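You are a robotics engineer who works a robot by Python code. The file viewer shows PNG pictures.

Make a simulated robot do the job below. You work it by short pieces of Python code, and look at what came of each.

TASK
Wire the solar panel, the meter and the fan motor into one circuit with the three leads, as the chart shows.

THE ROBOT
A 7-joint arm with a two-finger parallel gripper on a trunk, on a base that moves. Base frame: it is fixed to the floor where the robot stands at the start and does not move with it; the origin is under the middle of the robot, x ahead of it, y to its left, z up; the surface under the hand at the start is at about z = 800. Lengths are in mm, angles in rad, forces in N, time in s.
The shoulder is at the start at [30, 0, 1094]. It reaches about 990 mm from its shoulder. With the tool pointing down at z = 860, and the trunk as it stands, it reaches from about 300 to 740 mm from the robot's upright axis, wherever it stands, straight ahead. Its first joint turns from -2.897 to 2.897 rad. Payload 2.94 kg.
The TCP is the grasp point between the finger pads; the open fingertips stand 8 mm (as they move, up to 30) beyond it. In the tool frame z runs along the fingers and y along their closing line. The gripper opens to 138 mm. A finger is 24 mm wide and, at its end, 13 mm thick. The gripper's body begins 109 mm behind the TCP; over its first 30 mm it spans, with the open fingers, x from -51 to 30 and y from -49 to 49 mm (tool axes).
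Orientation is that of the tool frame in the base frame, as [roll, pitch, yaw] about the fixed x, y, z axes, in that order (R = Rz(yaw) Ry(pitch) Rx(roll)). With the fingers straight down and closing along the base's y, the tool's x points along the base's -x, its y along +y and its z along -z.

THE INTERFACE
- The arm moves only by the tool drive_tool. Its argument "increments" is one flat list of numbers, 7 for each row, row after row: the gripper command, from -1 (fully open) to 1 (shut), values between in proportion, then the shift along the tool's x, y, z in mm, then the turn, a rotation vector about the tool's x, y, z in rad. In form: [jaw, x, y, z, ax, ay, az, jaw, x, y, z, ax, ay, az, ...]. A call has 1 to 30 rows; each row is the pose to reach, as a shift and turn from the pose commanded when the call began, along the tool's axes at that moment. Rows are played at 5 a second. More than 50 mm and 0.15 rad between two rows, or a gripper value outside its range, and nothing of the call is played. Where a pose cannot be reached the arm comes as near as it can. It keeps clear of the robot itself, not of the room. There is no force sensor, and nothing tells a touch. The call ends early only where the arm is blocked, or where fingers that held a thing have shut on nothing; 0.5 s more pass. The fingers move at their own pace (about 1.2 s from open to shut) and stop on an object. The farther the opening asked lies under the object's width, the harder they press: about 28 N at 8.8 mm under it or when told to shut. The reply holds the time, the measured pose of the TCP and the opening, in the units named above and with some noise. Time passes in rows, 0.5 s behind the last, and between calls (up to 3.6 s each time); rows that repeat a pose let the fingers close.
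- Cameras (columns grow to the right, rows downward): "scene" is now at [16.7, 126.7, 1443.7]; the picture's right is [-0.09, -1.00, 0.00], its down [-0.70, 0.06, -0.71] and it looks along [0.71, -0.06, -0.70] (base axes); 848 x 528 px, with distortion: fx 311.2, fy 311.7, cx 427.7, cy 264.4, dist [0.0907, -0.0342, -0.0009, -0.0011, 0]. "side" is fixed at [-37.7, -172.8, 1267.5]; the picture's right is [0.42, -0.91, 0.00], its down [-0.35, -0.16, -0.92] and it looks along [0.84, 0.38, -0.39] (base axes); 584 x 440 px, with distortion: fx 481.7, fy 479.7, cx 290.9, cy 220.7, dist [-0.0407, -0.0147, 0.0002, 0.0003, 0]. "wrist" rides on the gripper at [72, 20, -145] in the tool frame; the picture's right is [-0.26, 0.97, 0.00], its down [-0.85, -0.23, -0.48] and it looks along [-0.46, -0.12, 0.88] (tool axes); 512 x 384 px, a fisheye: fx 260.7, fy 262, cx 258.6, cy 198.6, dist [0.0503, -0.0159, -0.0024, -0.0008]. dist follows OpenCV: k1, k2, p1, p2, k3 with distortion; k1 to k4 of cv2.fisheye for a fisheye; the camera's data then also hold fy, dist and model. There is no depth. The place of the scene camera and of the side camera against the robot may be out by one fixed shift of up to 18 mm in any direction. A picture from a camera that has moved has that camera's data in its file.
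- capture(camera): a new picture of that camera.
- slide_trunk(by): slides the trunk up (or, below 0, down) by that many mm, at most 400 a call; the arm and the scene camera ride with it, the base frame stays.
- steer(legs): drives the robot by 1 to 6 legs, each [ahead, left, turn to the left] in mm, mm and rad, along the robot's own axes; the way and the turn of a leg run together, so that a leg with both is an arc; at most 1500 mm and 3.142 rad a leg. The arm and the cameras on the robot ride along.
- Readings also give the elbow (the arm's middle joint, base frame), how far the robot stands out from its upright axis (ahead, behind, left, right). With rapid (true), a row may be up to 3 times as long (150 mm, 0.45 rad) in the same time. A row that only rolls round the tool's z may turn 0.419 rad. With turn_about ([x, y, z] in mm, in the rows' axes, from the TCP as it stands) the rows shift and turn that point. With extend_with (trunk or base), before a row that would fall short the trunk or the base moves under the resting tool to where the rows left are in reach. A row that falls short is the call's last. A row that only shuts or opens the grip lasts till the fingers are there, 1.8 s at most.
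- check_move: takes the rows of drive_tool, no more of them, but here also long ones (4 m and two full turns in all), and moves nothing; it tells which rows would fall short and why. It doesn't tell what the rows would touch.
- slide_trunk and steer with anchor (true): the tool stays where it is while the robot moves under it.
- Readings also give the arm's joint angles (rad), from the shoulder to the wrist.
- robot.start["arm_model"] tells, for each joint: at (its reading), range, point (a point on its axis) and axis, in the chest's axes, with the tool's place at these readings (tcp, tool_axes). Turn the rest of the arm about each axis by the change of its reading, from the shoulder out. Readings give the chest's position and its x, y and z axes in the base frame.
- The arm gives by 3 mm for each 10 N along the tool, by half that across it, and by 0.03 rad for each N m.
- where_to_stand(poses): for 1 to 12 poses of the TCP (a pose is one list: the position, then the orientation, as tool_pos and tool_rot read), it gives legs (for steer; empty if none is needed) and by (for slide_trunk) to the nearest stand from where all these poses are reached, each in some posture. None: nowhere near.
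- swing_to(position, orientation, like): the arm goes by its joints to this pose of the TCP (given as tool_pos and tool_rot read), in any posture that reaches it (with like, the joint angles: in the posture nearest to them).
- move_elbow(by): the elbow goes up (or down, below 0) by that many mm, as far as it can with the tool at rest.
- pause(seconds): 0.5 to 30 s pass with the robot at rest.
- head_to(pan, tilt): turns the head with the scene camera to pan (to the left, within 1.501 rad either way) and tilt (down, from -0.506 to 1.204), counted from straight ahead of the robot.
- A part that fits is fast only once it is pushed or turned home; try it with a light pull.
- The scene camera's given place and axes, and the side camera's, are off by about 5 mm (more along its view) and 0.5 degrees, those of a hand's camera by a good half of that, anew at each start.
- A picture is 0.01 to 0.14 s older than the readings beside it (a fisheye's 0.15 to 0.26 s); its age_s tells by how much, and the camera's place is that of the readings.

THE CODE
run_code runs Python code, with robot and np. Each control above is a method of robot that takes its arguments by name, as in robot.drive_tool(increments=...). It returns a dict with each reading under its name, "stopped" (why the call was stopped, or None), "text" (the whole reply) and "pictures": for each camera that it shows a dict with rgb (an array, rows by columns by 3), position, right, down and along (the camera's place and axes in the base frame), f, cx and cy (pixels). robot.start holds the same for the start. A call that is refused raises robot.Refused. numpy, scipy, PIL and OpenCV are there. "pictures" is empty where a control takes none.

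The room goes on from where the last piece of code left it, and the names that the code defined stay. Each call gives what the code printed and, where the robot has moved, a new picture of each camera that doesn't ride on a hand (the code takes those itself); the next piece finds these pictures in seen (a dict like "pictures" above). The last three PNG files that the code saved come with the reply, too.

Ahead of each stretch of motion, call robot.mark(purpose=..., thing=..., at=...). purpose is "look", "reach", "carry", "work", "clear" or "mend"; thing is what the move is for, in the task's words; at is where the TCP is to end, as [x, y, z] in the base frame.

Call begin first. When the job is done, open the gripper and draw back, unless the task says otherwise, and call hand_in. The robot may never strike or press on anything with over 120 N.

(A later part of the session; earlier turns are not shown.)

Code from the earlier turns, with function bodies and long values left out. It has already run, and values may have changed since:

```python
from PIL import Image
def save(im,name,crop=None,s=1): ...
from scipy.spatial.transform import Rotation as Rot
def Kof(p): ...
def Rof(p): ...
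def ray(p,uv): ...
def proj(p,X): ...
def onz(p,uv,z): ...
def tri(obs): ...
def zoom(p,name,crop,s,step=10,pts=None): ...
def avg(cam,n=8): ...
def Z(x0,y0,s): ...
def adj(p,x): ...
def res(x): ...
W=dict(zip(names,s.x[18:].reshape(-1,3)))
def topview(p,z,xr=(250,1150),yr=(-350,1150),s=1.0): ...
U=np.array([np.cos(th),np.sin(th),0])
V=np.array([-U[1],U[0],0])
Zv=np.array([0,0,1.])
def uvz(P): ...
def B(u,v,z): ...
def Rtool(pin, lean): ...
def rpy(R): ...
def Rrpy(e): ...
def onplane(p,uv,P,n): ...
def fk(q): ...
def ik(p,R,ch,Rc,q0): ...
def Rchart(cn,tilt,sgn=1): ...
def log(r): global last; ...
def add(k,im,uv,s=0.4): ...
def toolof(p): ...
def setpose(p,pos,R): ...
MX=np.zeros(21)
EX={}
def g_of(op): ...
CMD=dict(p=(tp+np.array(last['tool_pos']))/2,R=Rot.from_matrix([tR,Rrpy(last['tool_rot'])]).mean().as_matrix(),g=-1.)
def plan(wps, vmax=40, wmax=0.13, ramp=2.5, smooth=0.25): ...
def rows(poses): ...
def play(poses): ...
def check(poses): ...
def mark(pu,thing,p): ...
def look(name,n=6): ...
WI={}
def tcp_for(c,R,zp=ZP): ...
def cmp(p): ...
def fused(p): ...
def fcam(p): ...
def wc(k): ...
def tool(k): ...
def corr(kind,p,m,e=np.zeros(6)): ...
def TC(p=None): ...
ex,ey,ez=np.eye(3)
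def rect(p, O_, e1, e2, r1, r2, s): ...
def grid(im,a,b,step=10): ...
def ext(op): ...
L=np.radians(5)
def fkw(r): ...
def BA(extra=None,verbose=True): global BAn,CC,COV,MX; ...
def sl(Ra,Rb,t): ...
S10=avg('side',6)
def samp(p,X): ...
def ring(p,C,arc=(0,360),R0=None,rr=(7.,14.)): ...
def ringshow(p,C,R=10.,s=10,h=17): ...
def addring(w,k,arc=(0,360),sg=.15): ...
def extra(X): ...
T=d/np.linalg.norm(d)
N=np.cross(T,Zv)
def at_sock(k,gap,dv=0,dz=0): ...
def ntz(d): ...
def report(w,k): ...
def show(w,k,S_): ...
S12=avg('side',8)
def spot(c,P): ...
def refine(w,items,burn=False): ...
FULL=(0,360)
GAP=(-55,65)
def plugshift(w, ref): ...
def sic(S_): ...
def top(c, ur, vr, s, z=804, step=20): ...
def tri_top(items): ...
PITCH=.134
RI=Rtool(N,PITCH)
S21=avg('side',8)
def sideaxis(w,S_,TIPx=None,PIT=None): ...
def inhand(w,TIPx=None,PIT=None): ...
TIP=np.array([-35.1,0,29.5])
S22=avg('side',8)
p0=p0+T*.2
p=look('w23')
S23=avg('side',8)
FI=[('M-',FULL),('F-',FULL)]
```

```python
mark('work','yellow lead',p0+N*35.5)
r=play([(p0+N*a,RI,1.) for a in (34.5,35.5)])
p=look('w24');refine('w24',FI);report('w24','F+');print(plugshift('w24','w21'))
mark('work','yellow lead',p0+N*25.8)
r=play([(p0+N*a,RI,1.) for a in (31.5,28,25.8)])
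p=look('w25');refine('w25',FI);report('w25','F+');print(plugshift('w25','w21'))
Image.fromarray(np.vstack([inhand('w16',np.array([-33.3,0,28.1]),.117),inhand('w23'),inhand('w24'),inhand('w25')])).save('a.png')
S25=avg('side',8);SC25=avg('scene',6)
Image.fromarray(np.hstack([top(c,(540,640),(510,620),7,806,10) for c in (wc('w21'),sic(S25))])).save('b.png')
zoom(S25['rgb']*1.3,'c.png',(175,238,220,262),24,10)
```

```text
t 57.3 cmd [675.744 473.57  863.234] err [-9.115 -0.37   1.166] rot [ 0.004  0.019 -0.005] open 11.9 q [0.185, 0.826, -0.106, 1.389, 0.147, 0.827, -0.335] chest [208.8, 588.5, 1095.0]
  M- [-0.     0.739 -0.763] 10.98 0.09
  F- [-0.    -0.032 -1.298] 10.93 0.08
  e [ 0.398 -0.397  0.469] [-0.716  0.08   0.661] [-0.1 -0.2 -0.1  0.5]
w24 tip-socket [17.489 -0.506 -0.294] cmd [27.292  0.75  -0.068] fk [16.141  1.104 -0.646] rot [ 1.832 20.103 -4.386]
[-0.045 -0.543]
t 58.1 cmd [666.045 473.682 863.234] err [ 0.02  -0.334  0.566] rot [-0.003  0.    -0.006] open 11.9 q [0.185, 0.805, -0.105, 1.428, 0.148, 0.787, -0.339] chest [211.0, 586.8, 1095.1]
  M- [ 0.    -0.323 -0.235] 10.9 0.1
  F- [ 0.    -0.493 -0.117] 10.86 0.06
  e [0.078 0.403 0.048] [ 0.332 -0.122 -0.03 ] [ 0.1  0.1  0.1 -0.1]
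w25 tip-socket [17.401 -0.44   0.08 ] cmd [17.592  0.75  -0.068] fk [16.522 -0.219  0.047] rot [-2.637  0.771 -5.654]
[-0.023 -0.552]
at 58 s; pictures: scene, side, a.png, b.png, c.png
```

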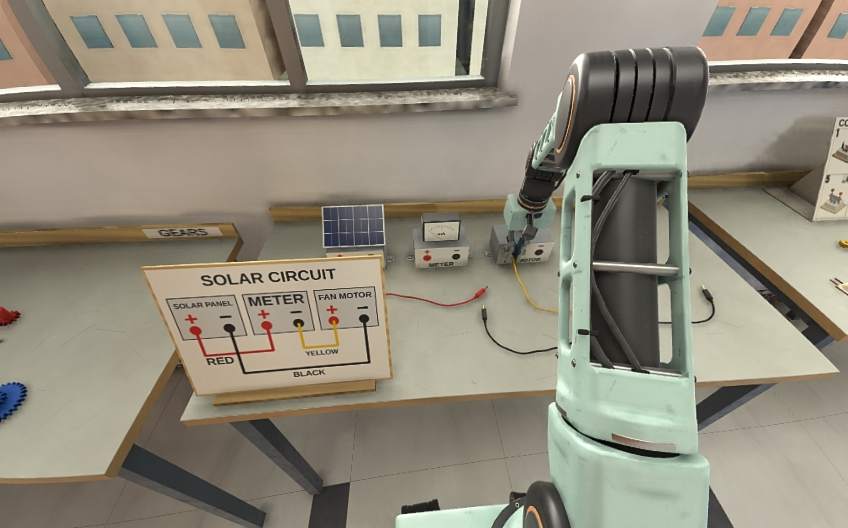

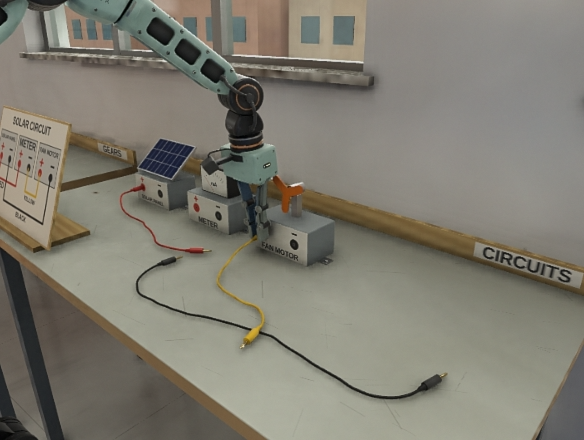

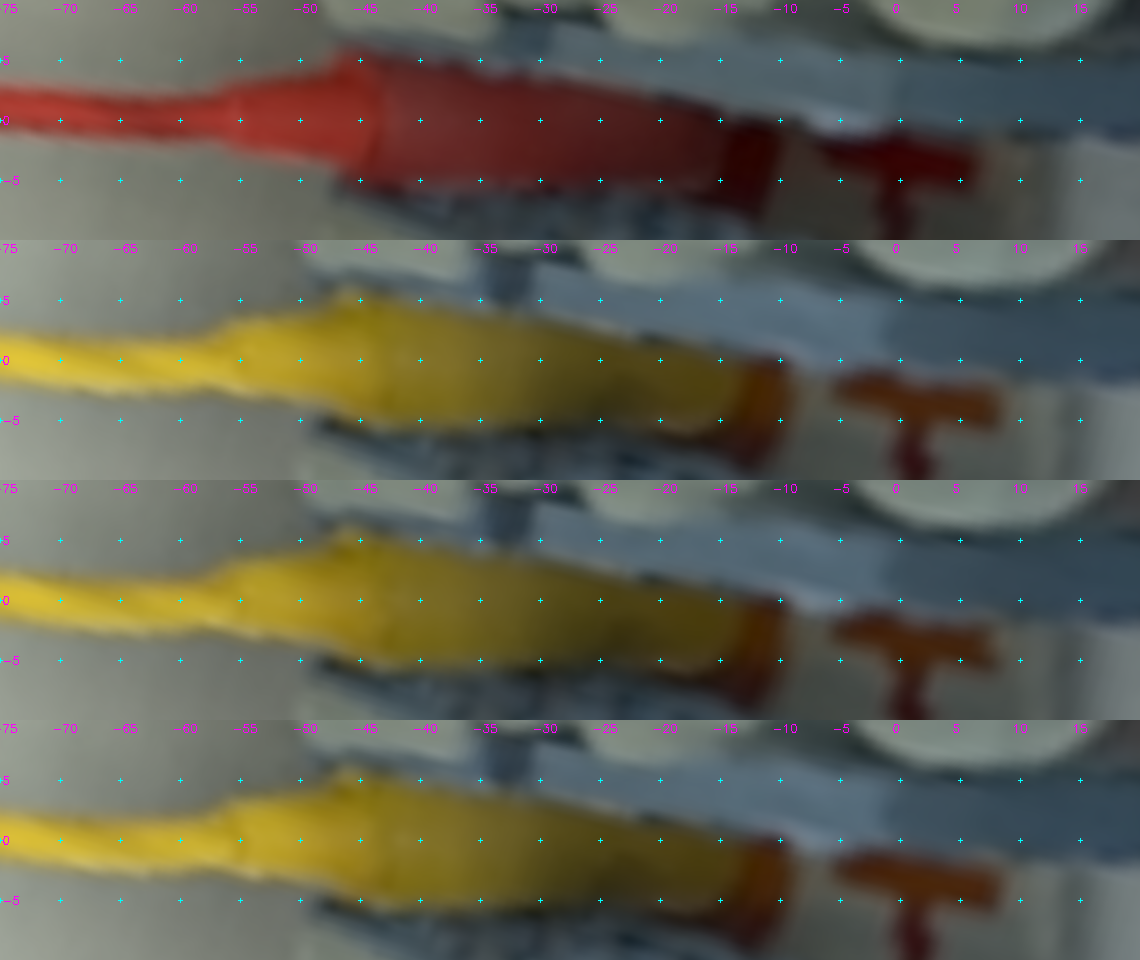

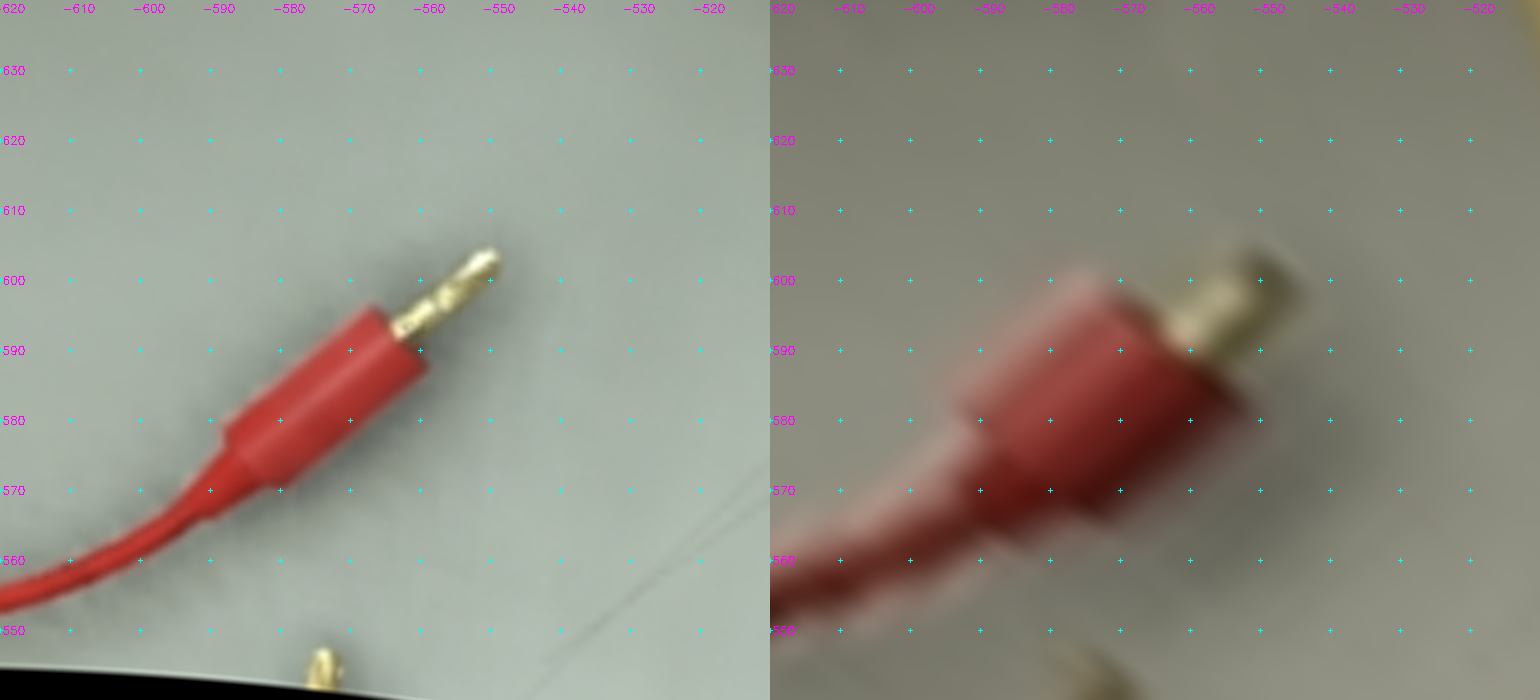

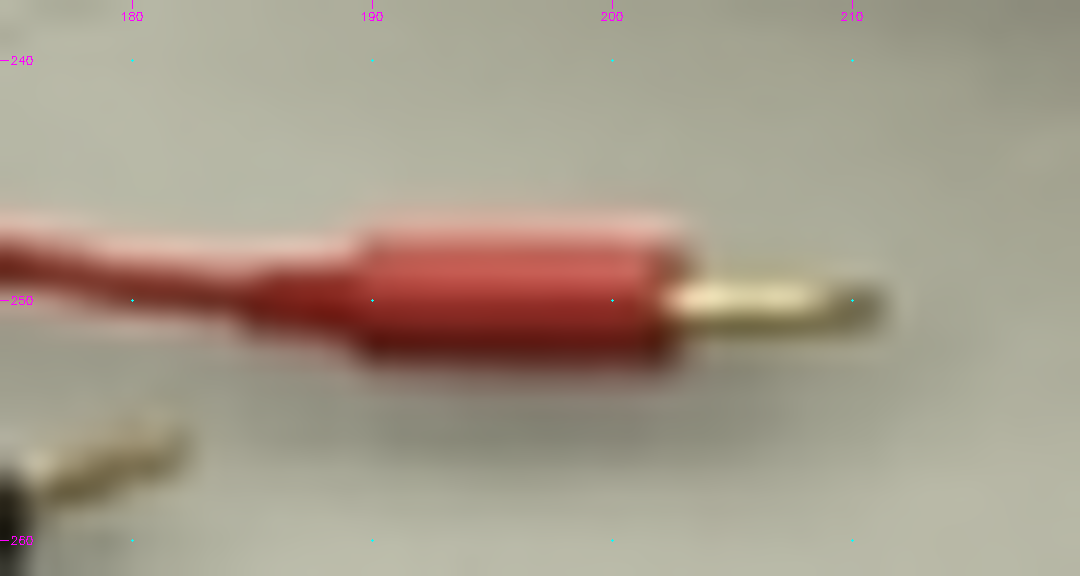

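```python
def release(pr,thing):
    mark('clear',thing,pr-RI[:,2]*40)
    return play([(pr,RI,1.),(pr,RI,g_of(24))])
def unit(v): return v/np.linalg.norm(v)
pr=p0+N*27.3-T*.3
release(pr,'yellow lead');p=look('w26')
fP=B(592.2,563.2,805.6);hP=unit(B(603.5-574.5,549.3-585,0));dP=unit(hP-Zv*.02);nP=np.cross(Zv,hP)
RP=Rtool(hP,L);pP=tcp_for(fP-hP*16.5,RP,23.6)+U*1.3;pP[2]=828.8
mark('reach','red lead',pP)
up=pr-RI[:,2]*28-N*6
r=play(plan([(up,RI,g_of(24)),(pP+Zv*42+(up-pP)*[.15,.15,0],sl(RI,RP,.9),g_of(24)),(pP+Zv*14,RP,g_of(20)),(pP+Zv*1.2,RP,g_of(20))],vmax=16,ramp=2))
p=look('w27');cmp(p);zoom(p,'c.png',(0,0,512,384),2,40)
tp,tR=tool('w27');print(uvz(tp),(fP-tp)@tR,dP@tR)
Image.fromarray(np.vstack([grid(*rect(c,fP,dP,nP,(-45,25),(-13,13),16),5) for c in [wc('w21'),wc('w27')]])).save('a.png')
```

```text
t 58.8 cmd [667.541 473.365 863.234] err [-1.26   0.671  0.366] rot [-0.001 -0.001 -0.006] open 23.4 q [0.185, 0.805, -0.103, 1.426, 0.148, 0.787, -0.34] chest [210.6, 587.1, 1095.2]
t 62.1 cmd [581.8   577.603 830.   ] err [-0.09   0.612  1.5  ] rot [-0.003 -0.002 -0.002] open 19.5 q [-0.223, 0.71, -0.354, 1.787, 0.272, 0.634, 0.628] chest [210.7, 587.1, 1095.2]
read [-0.128  1.638 -0.244] [-1.  -1.2 -2.1] cam [0.537 0.192 2.233] [-0.6 -0.2 -1.7] cmd [-0.524  1.327  1.299] [-1.8  2.6 -4.1]
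[580.504 577.704 830.585] [-16.302   0.044  26.564] [-0.994  0.004  0.11 ]
at 62 s; pictures: scene, side, c.png, a.png
```

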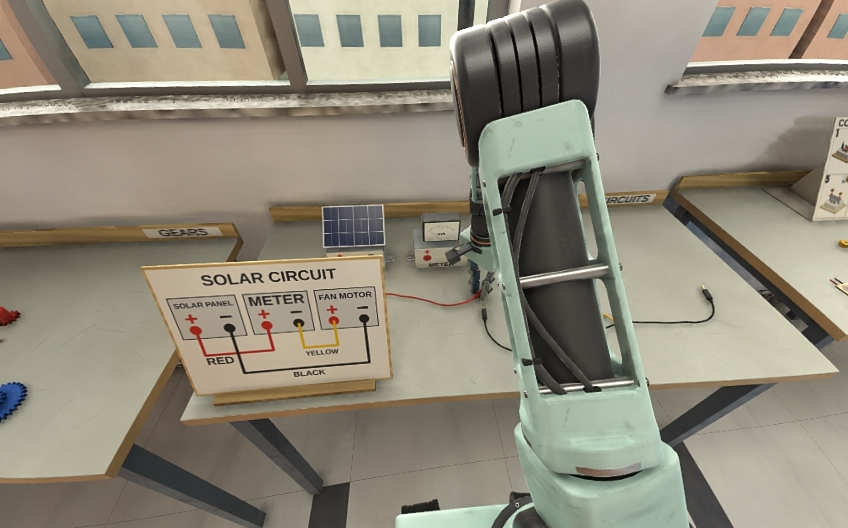

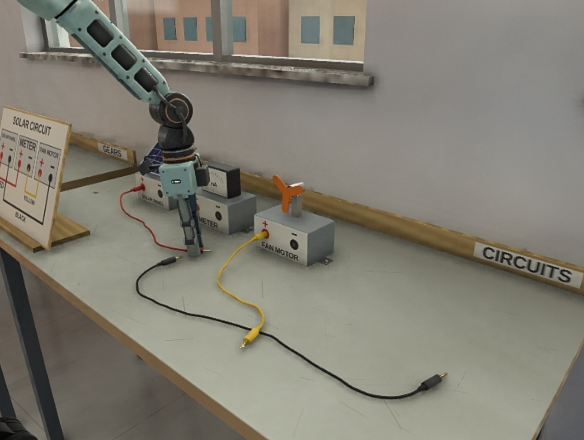

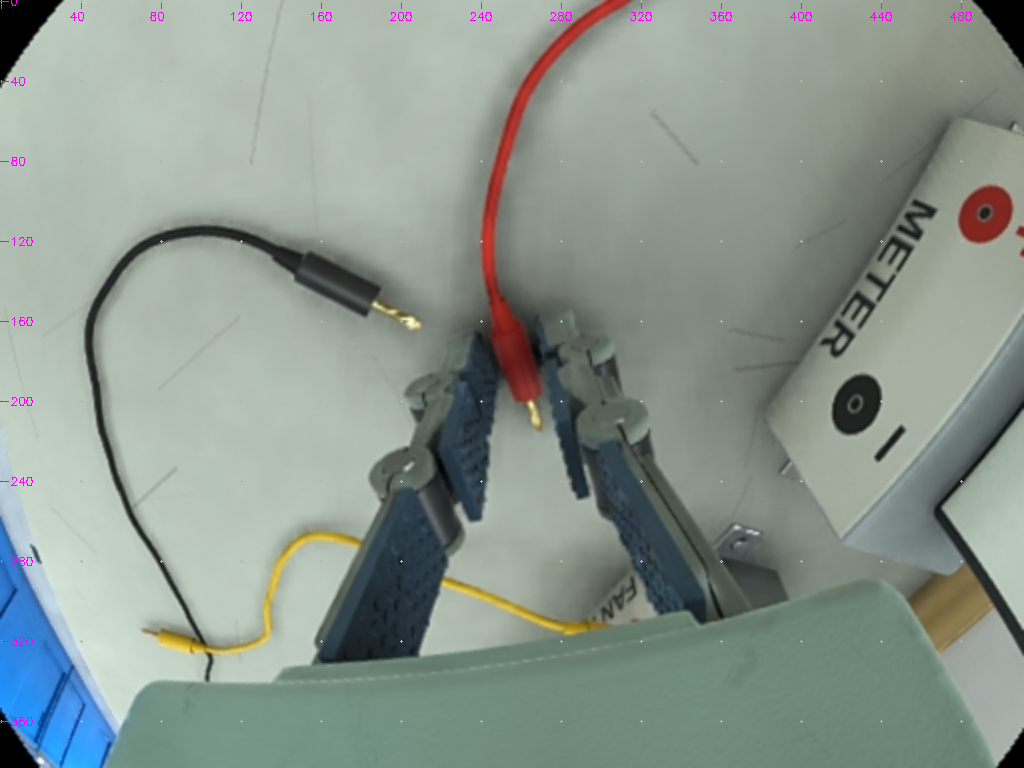

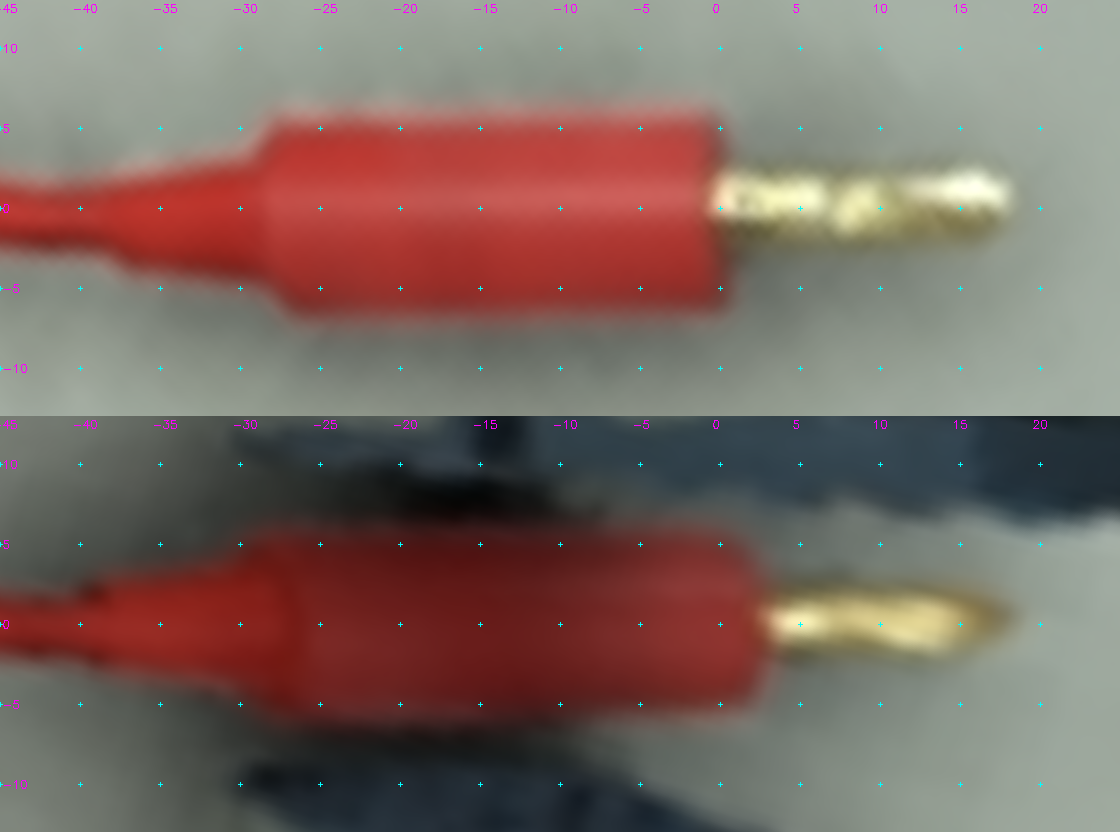

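```python
r=play([(pP+Zv*.3,RP,g_of(16)),(pP,RP,1.)])
p=look('w28');refine('w27',[('M-',FULL),('M+',FULL)]);refine('w28',[('M-',FULL),('M+',FULL)])
tp,tR=tool('w28');TIP=(fP+dP*17.1-tp)@tR;PITCH=np.arcsin((dP@tR)[2]);print(uvz(tp),TIP,PITCH);TIP[1]=0
assert 11<r['opening']<12.6
RI=Rtool(N,PITCH);pt=at_sock('M+',5,.6,-.3)
mark('carry','red lead',pt)
r=play(plan([(pP+Zv*26+V*8,sl(RP,RI,.1),1.),(pt-N*20+Zv*6-T*15,sl(RP,RI,.95),1.),(pt-N*9,RI,1.),(pt,RI,1.)],vmax=18,wmax=.135,ramp=2))
p=look('w29');S29=avg('side',8);cmp(p)
refine('w29',[('M-',FULL),('S-',FULL),('F-',FULL),('M+',GAP)]);report('w29','M+');show('w29','M+',S29);print(plugshift('w29','w28'))
R1=(np.array([-33.3,0,28.1]),.117)
Image.fromarray(np.vstack([inhand('w12',*R1),inhand('w28'),inhand('w29'),sideaxis('w29',S29)])).save('a.png')
```

```text
t 62.8 cmd [581.8   577.603 828.8  ] err [-0.05   0.832  2.2  ] rot [-0.003  0.001 -0.003] open 12.1 q [-0.223, 0.712, -0.353, 1.787, 0.272, 0.632, 0.627] chest [210.6, 587.1, 1095.2]
  M- [0.    0.864 1.394] 10.99 0.08
  M+ [-0.     0.452  1.389] 10.93 0.04
  e [-0.714 -0.664 -0.677] [-0.176  0.529 -0.14 ] [-0.4  0.  -0.1 -0.1]
  M- [-0.     0.584  0.45 ] 11.03 0.07
  M+ [0.    0.487 0.365] 10.97 0.04
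  e [-0.203 -0.48  -0.239] [ 0.103  0.138 -0.413] [-0.3 -0.1  0.1  0.1]
[580.49  577.571 829.645] [-33.303   0.199  27.484] 0.10981086248585968
t 65.6 cmd [648.906 703.777 862.23 ] err [0.472 0.232 1.17 ] rot [-0.003 -0.004 -0.004] open 12.1 q [-0.248, 0.745, -0.138, 1.541, 0.108, 0.749, 0.086] chest [211.9, 586.8, 1092.9]
read [ 0.548  0.406 -0.644] [1.3 1.4 1.3] cam [-1.19  -1.33  -0.021] [ 1.9 -0.6 -0.6] cmd [1.149 0.169 0.464] [-1.7  5.6 -2.8]
  M- [-0.     0.945  1.757] 10.88 0.17
  S- [-0.    -0.869  1.853] 10.83 0.07
  F- [-0.     2.652  1.499] 10.66 0.16
  M+ [0.    0.407 1.81 ] 10.5 0.05
  e [-0.989 -0.156 -0.503] [-0.382  0.429  0.091] [ 0.  -0.4  0.  -0.2 -0.2  0.2 -0.4 -0.1]
w29 tip-socket [-4.768 -0.308  0.252] cmd [-5.   0.6 -0.3] fk [-3.78   0.288  0.497] rot [-2.991 -5.288 -3.599]
[-0.046 -0.061]
at 66 s; pictures: scene, side, b.png, c.png, a.png
```

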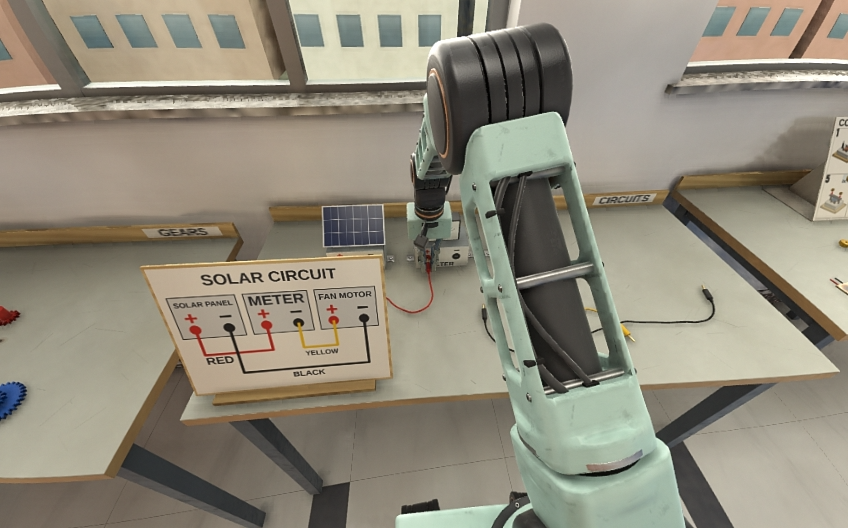

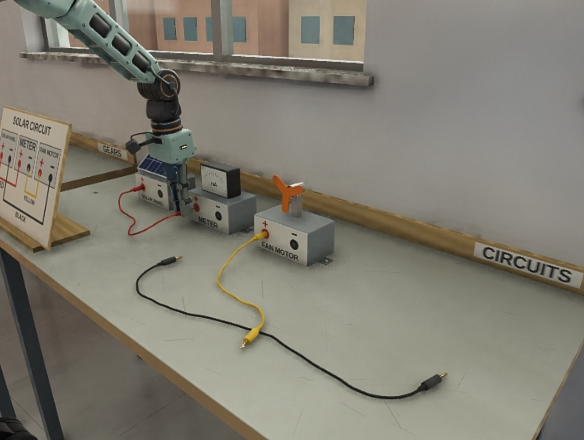

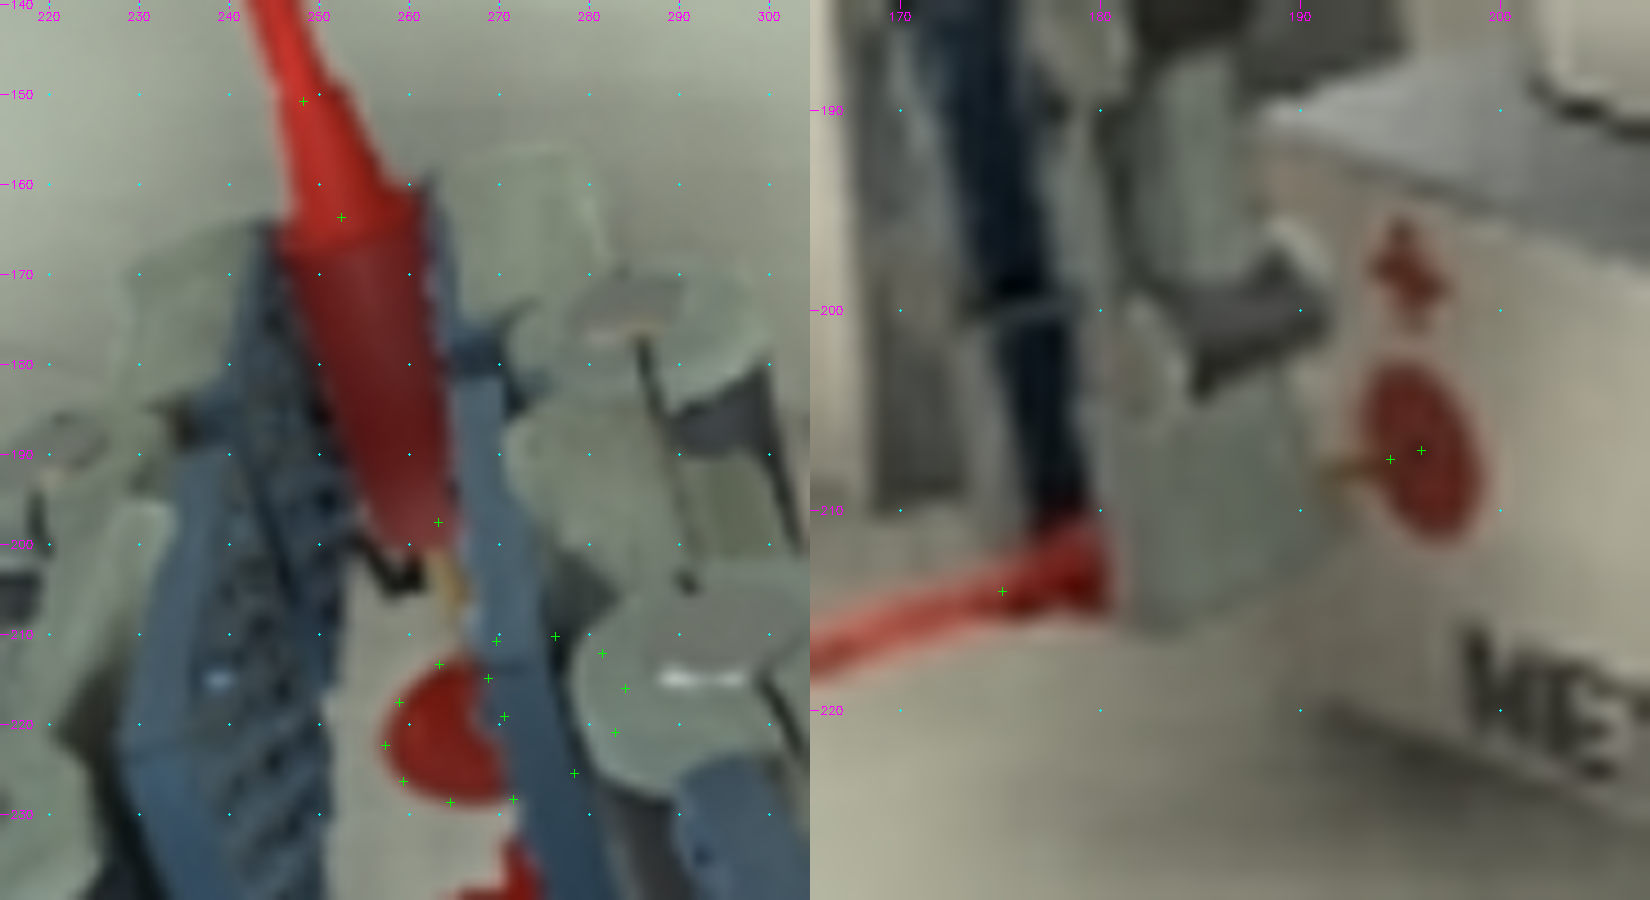

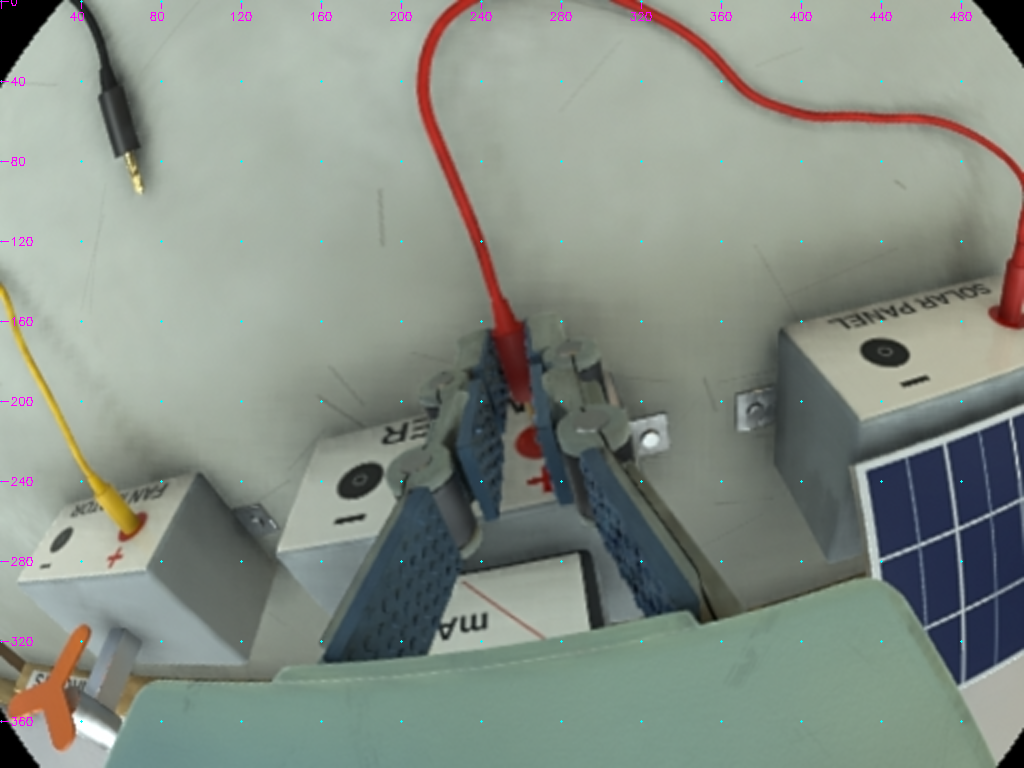

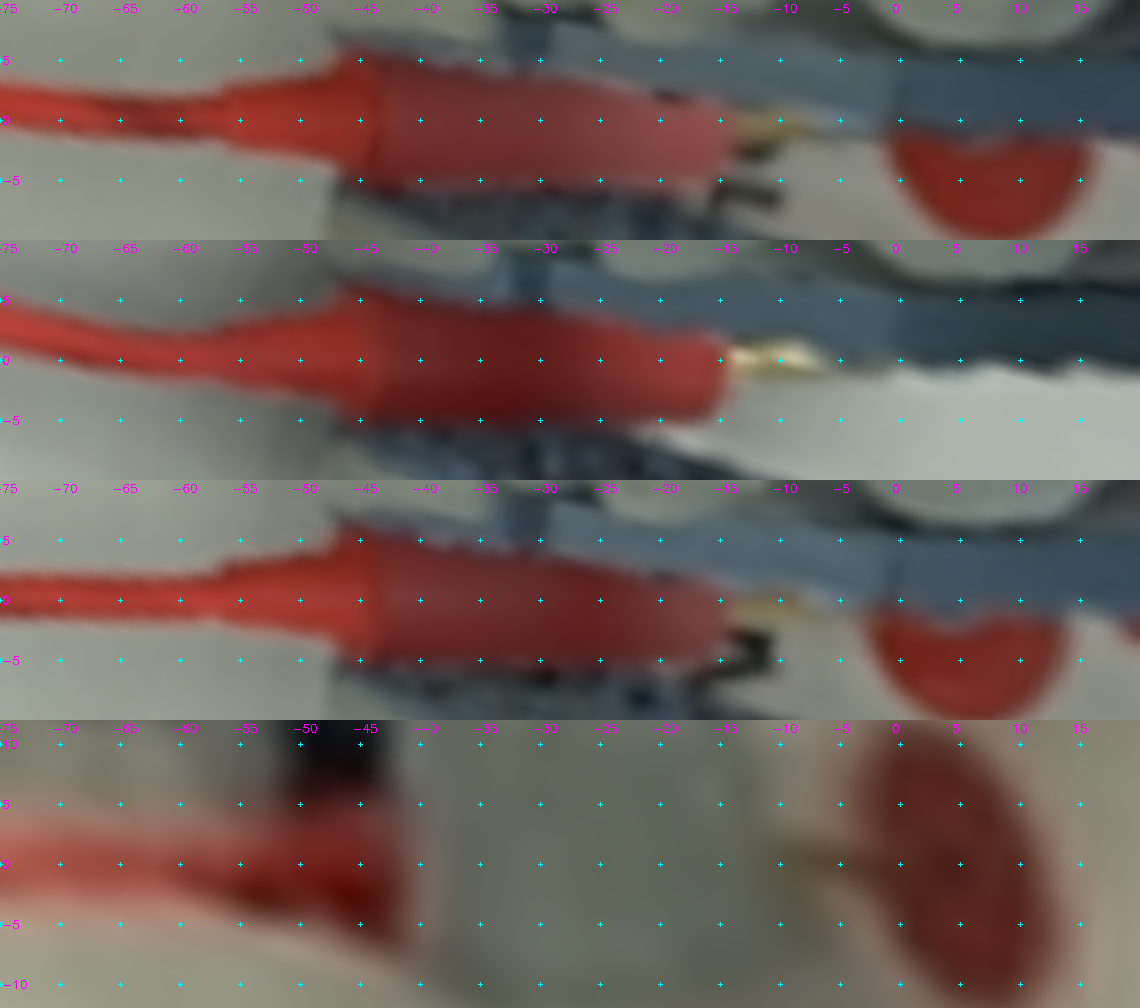

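```python
def push(p0,tot,thing):
    mark('work',thing,p0+N*tot)
    return play([(p0+N*tot*a,RI,1.) for a in (.06,.14,.22,.32,.45,.58,.71,.82,.91,.97,1.)])
def tug(p0,a0,a1,thing):
    mark('work',thing,p0+N*a1)
    return play([(p0+N*(a0+(a1-a0)*t),RI,1.) for t in (.4,.77,1)])
p0=CMD['p']+T*.1-Zv*.3
r=push(p0,29.8,'red lead');MI=[('M-',FULL),('S-',FULL)]
p=look('w30');refine('w30',MI);report('w30','M+');sh=plugshift('w30','w29');print(sh)
tp,tR=tool('w30');dep=(tp+tR@TIP-W['M+'])@N
if dep>17 and abs(sh[1])<1.5:
    r=tug(p0,29.8,4.8+dep-2.2,'red lead');p=look('w31');refine('w31',MI);report('w31','M+');print(plugshift('w31','w29'))
Image.fromarray(np.vstack([inhand('w16',*R1)]+[inhand(k) for k in ['w30','w31'] if k in WI])).save('a.png')
S31=avg('side',8);SC31=avg('scene',8)
def scc(S_): return corr('scene',S_,MX,EX['sc1'])
Image.fromarray(np.hstack([top(c,(390,520),(220,340),6.5,806,10) for c in (scc(SC31),sic(S31))])).save('b.png')
Image.fromarray(np.hstack([zoom(S31,None,(228,315,273,355),18),zoom(WI['w28'],None,(65,300,115,340),18)])).save('c.png')
```

```text
t 68.1 cmd [678.706 703.532 861.93 ] err [-7.951  0.048  0.47 ] rot [-0.002  0.01  -0.002] open 12.1 q [-0.234, 0.812, -0.134, 1.414, 0.11, 0.826, 0.084] chest [208.9, 587.0, 1094.4]
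  M- [-0.    -0.485 -1.631] 11.06 0.07
  S- [ 0.     1.98  -1.607] 11.05 0.05
  e [ 1.049 -0.525 -0.037] [-0.481 -0.029 -0.314] [ 0.2  0.2 -0.4  0.2]
w30 tip-socket [17.541 -0.226  0.236] cmd [24.8  0.7 -0.6] fk [15.946  1.268  0.931] rot [-2.743  9.883 -2.962]
[-0.078 -0.531]
t 69.1 cmd [669.048 703.644 861.93 ] err [ 1.295 -0.08   0.07 ] rot [-0.    -0.007 -0.003] open 12.1 q [-0.237, 0.794, -0.136, 1.445, 0.108, 0.794, 0.086] chest [212.4, 585.8, 1092.0]
  M- [ 0.     0.206 -0.393] 10.9 0.1
  S- [ 0.    -0.594 -0.139] 10.87 0.06
  e [-0.3    0.052  0.726] [-0.032 -0.036  0.547] [-0.3  0.3  0.4 -0.2]
w31 tip-socket [17.57  -0.285  0.276] cmd [15.141  0.7   -0.6  ] fk [18.334 -0.143 -0.398] rot [-1.915 -6.665 -3.273]
[-0.12  -0.569]
at 69 s; pictures: scene, side, a.png, b.png, c.png
```

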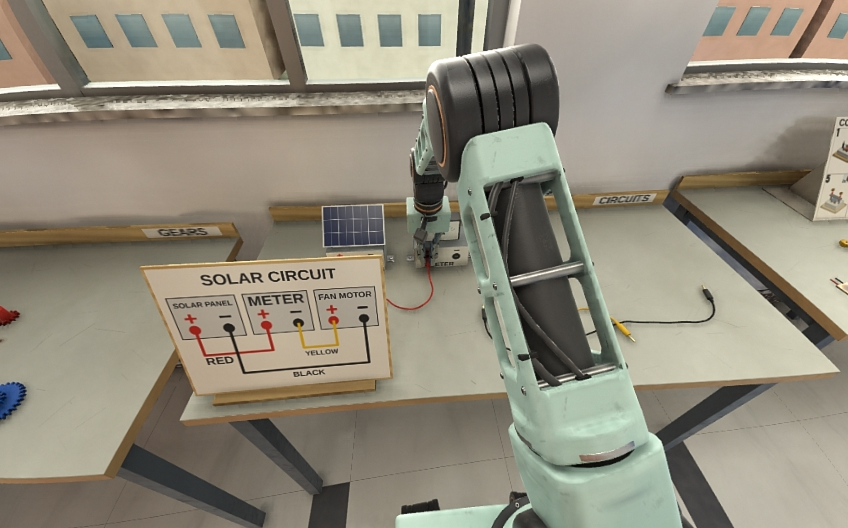

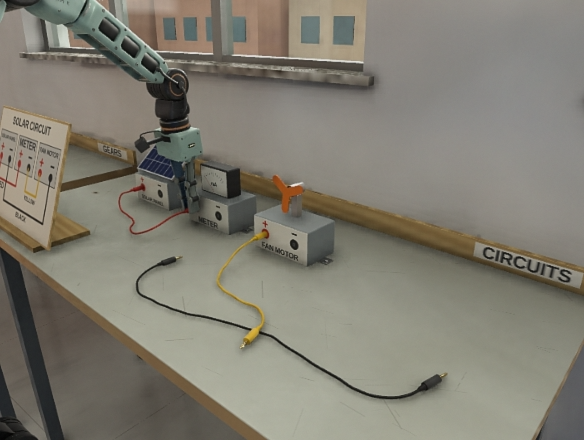

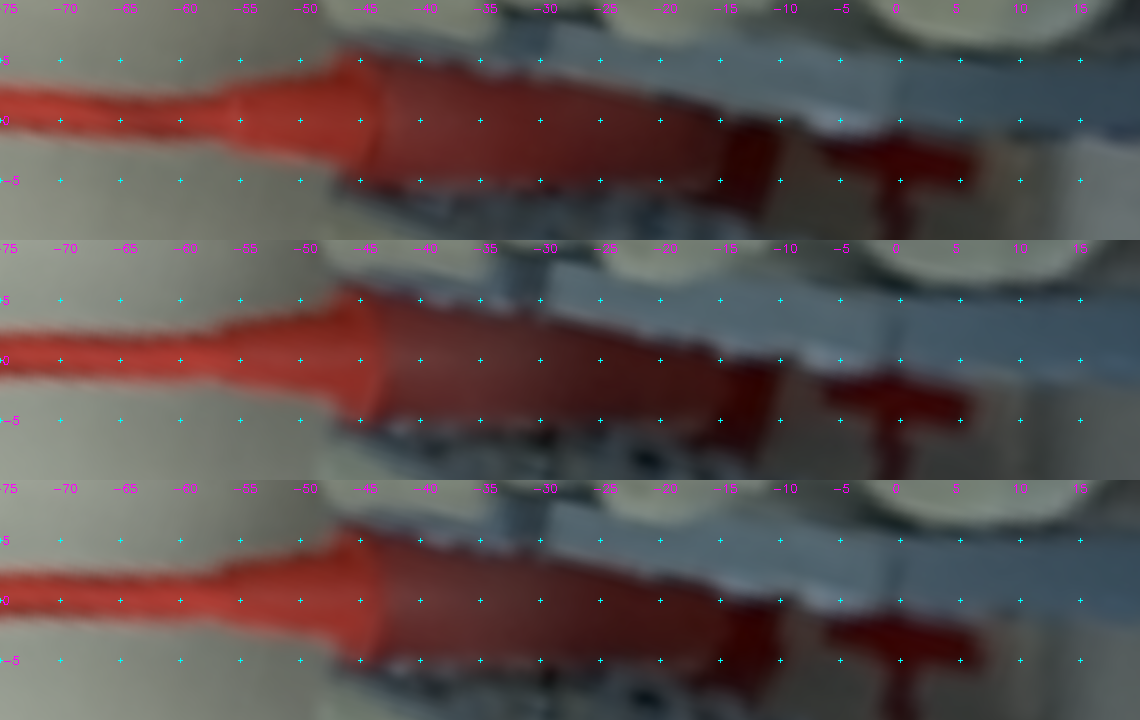

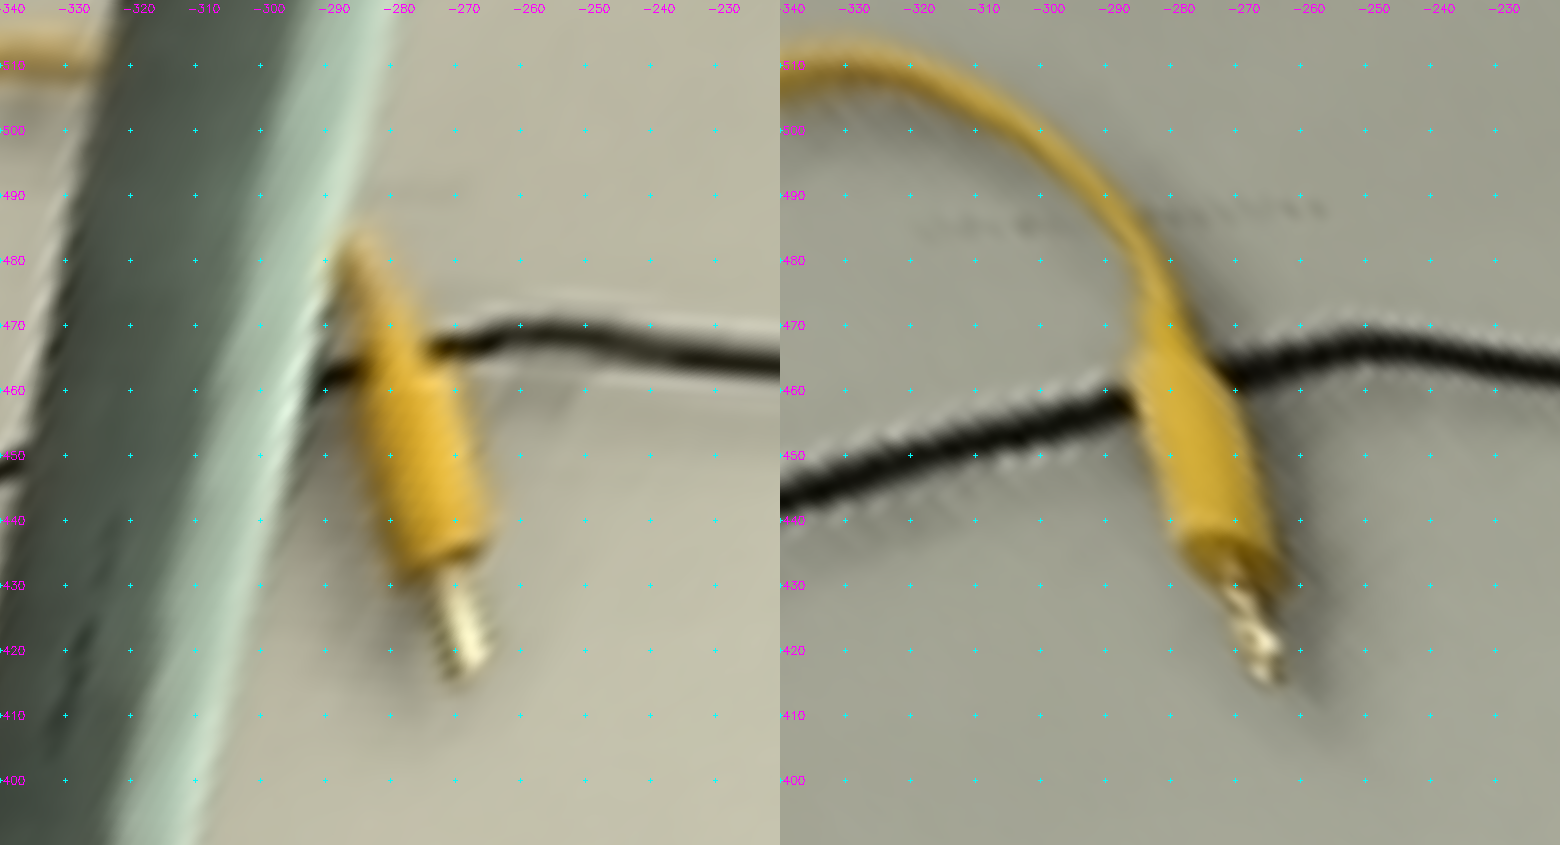

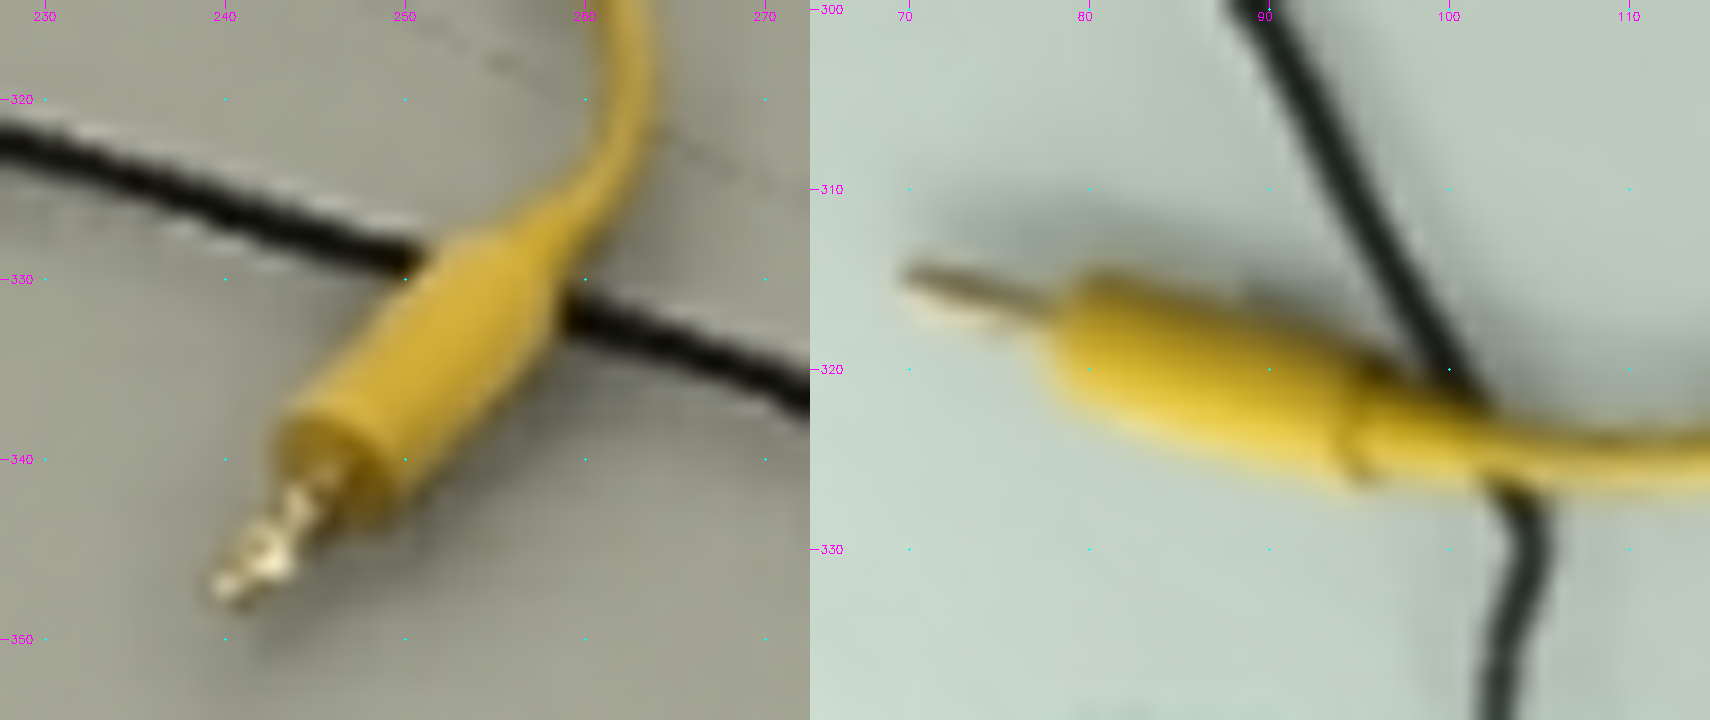

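```python
pr=p0+N*22.6
release(pr,'red lead');p=look('w32')
fP=B(433,271.3,805.8);hP=unit(B(416-460,266.3-278,0));dP=unit(hP-Zv*.04);nP=np.cross(Zv,hP)
RP=Rtool(hP,.06);pP=tcp_for(fP-hP*16,RP,23.6);pP[2]=828.8
mark('reach','yellow lead',pP)
up=pr-RI[:,2]*32-N*6
Rh=Rot.from_euler('z',-1.4).as_matrix()@RI
pl=plan([(up,RI,g_of(24)),(B(540,500,915),Rh,g_of(24)),(pP+Zv*55+B(8,12,0),sl(Rh,RP,.96),g_of(24)),(pP+Zv*16,RP,g_of(20))],vmax=28,wmax=.14,ramp=2)
print(len(pl));check(pl);r=play(pl)
p=look('w33');cmp(p);zoom(p,'c.png',(0,0,512,384),2,40);S33=avg('side',8)
tp,tR=tool('w33');print(uvz(tp-CMD['p']),(fP-tp)@tR,dP@tR)
Image.fromarray(np.vstack([grid(*rect(c,fP,dP,nP,(-45,25),(-11,11),16),5) for c in [wc('w33'),sic(S31),wc('w28')]])).save('a.png')
```

```text
t 69.9 cmd [671.506 703.616 861.93 ] err [-0.495  0.873  0.07 ] rot [-0.001 -0.003 -0.004] open 24.1 q [-0.236, 0.799, -0.134, 1.438, 0.108, 0.799, 0.084] chest [211.9, 587.1, 1093.0]
25
every row is in reach
t 75.4 cmd [449.83  275.775 844.8  ] err [-0.976  0.22  -0.6  ] rot [ 0.001  0.    -0.004] open 19.8 q [0.152, 0.869, -0.798, 1.682, 0.681, 0.929, 1.67] chest [212.2, 587.0, 1093.0]
read [-1.42  -0.337  0.808] [ 1.6 -1.5  3.4] cam [-0.571  0.915 -0.49 ] [ 0.6 -1.2 -0.2] cmd [-0.57   0.126  0.158] [ 0.8 -1.5 -0.5]
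[-0.158 -0.212  0.072] [-14.856  -0.121  40.026] [-0.995  0.002  0.099]
at 75 s; pictures: scene, side, c.png, a.png
```

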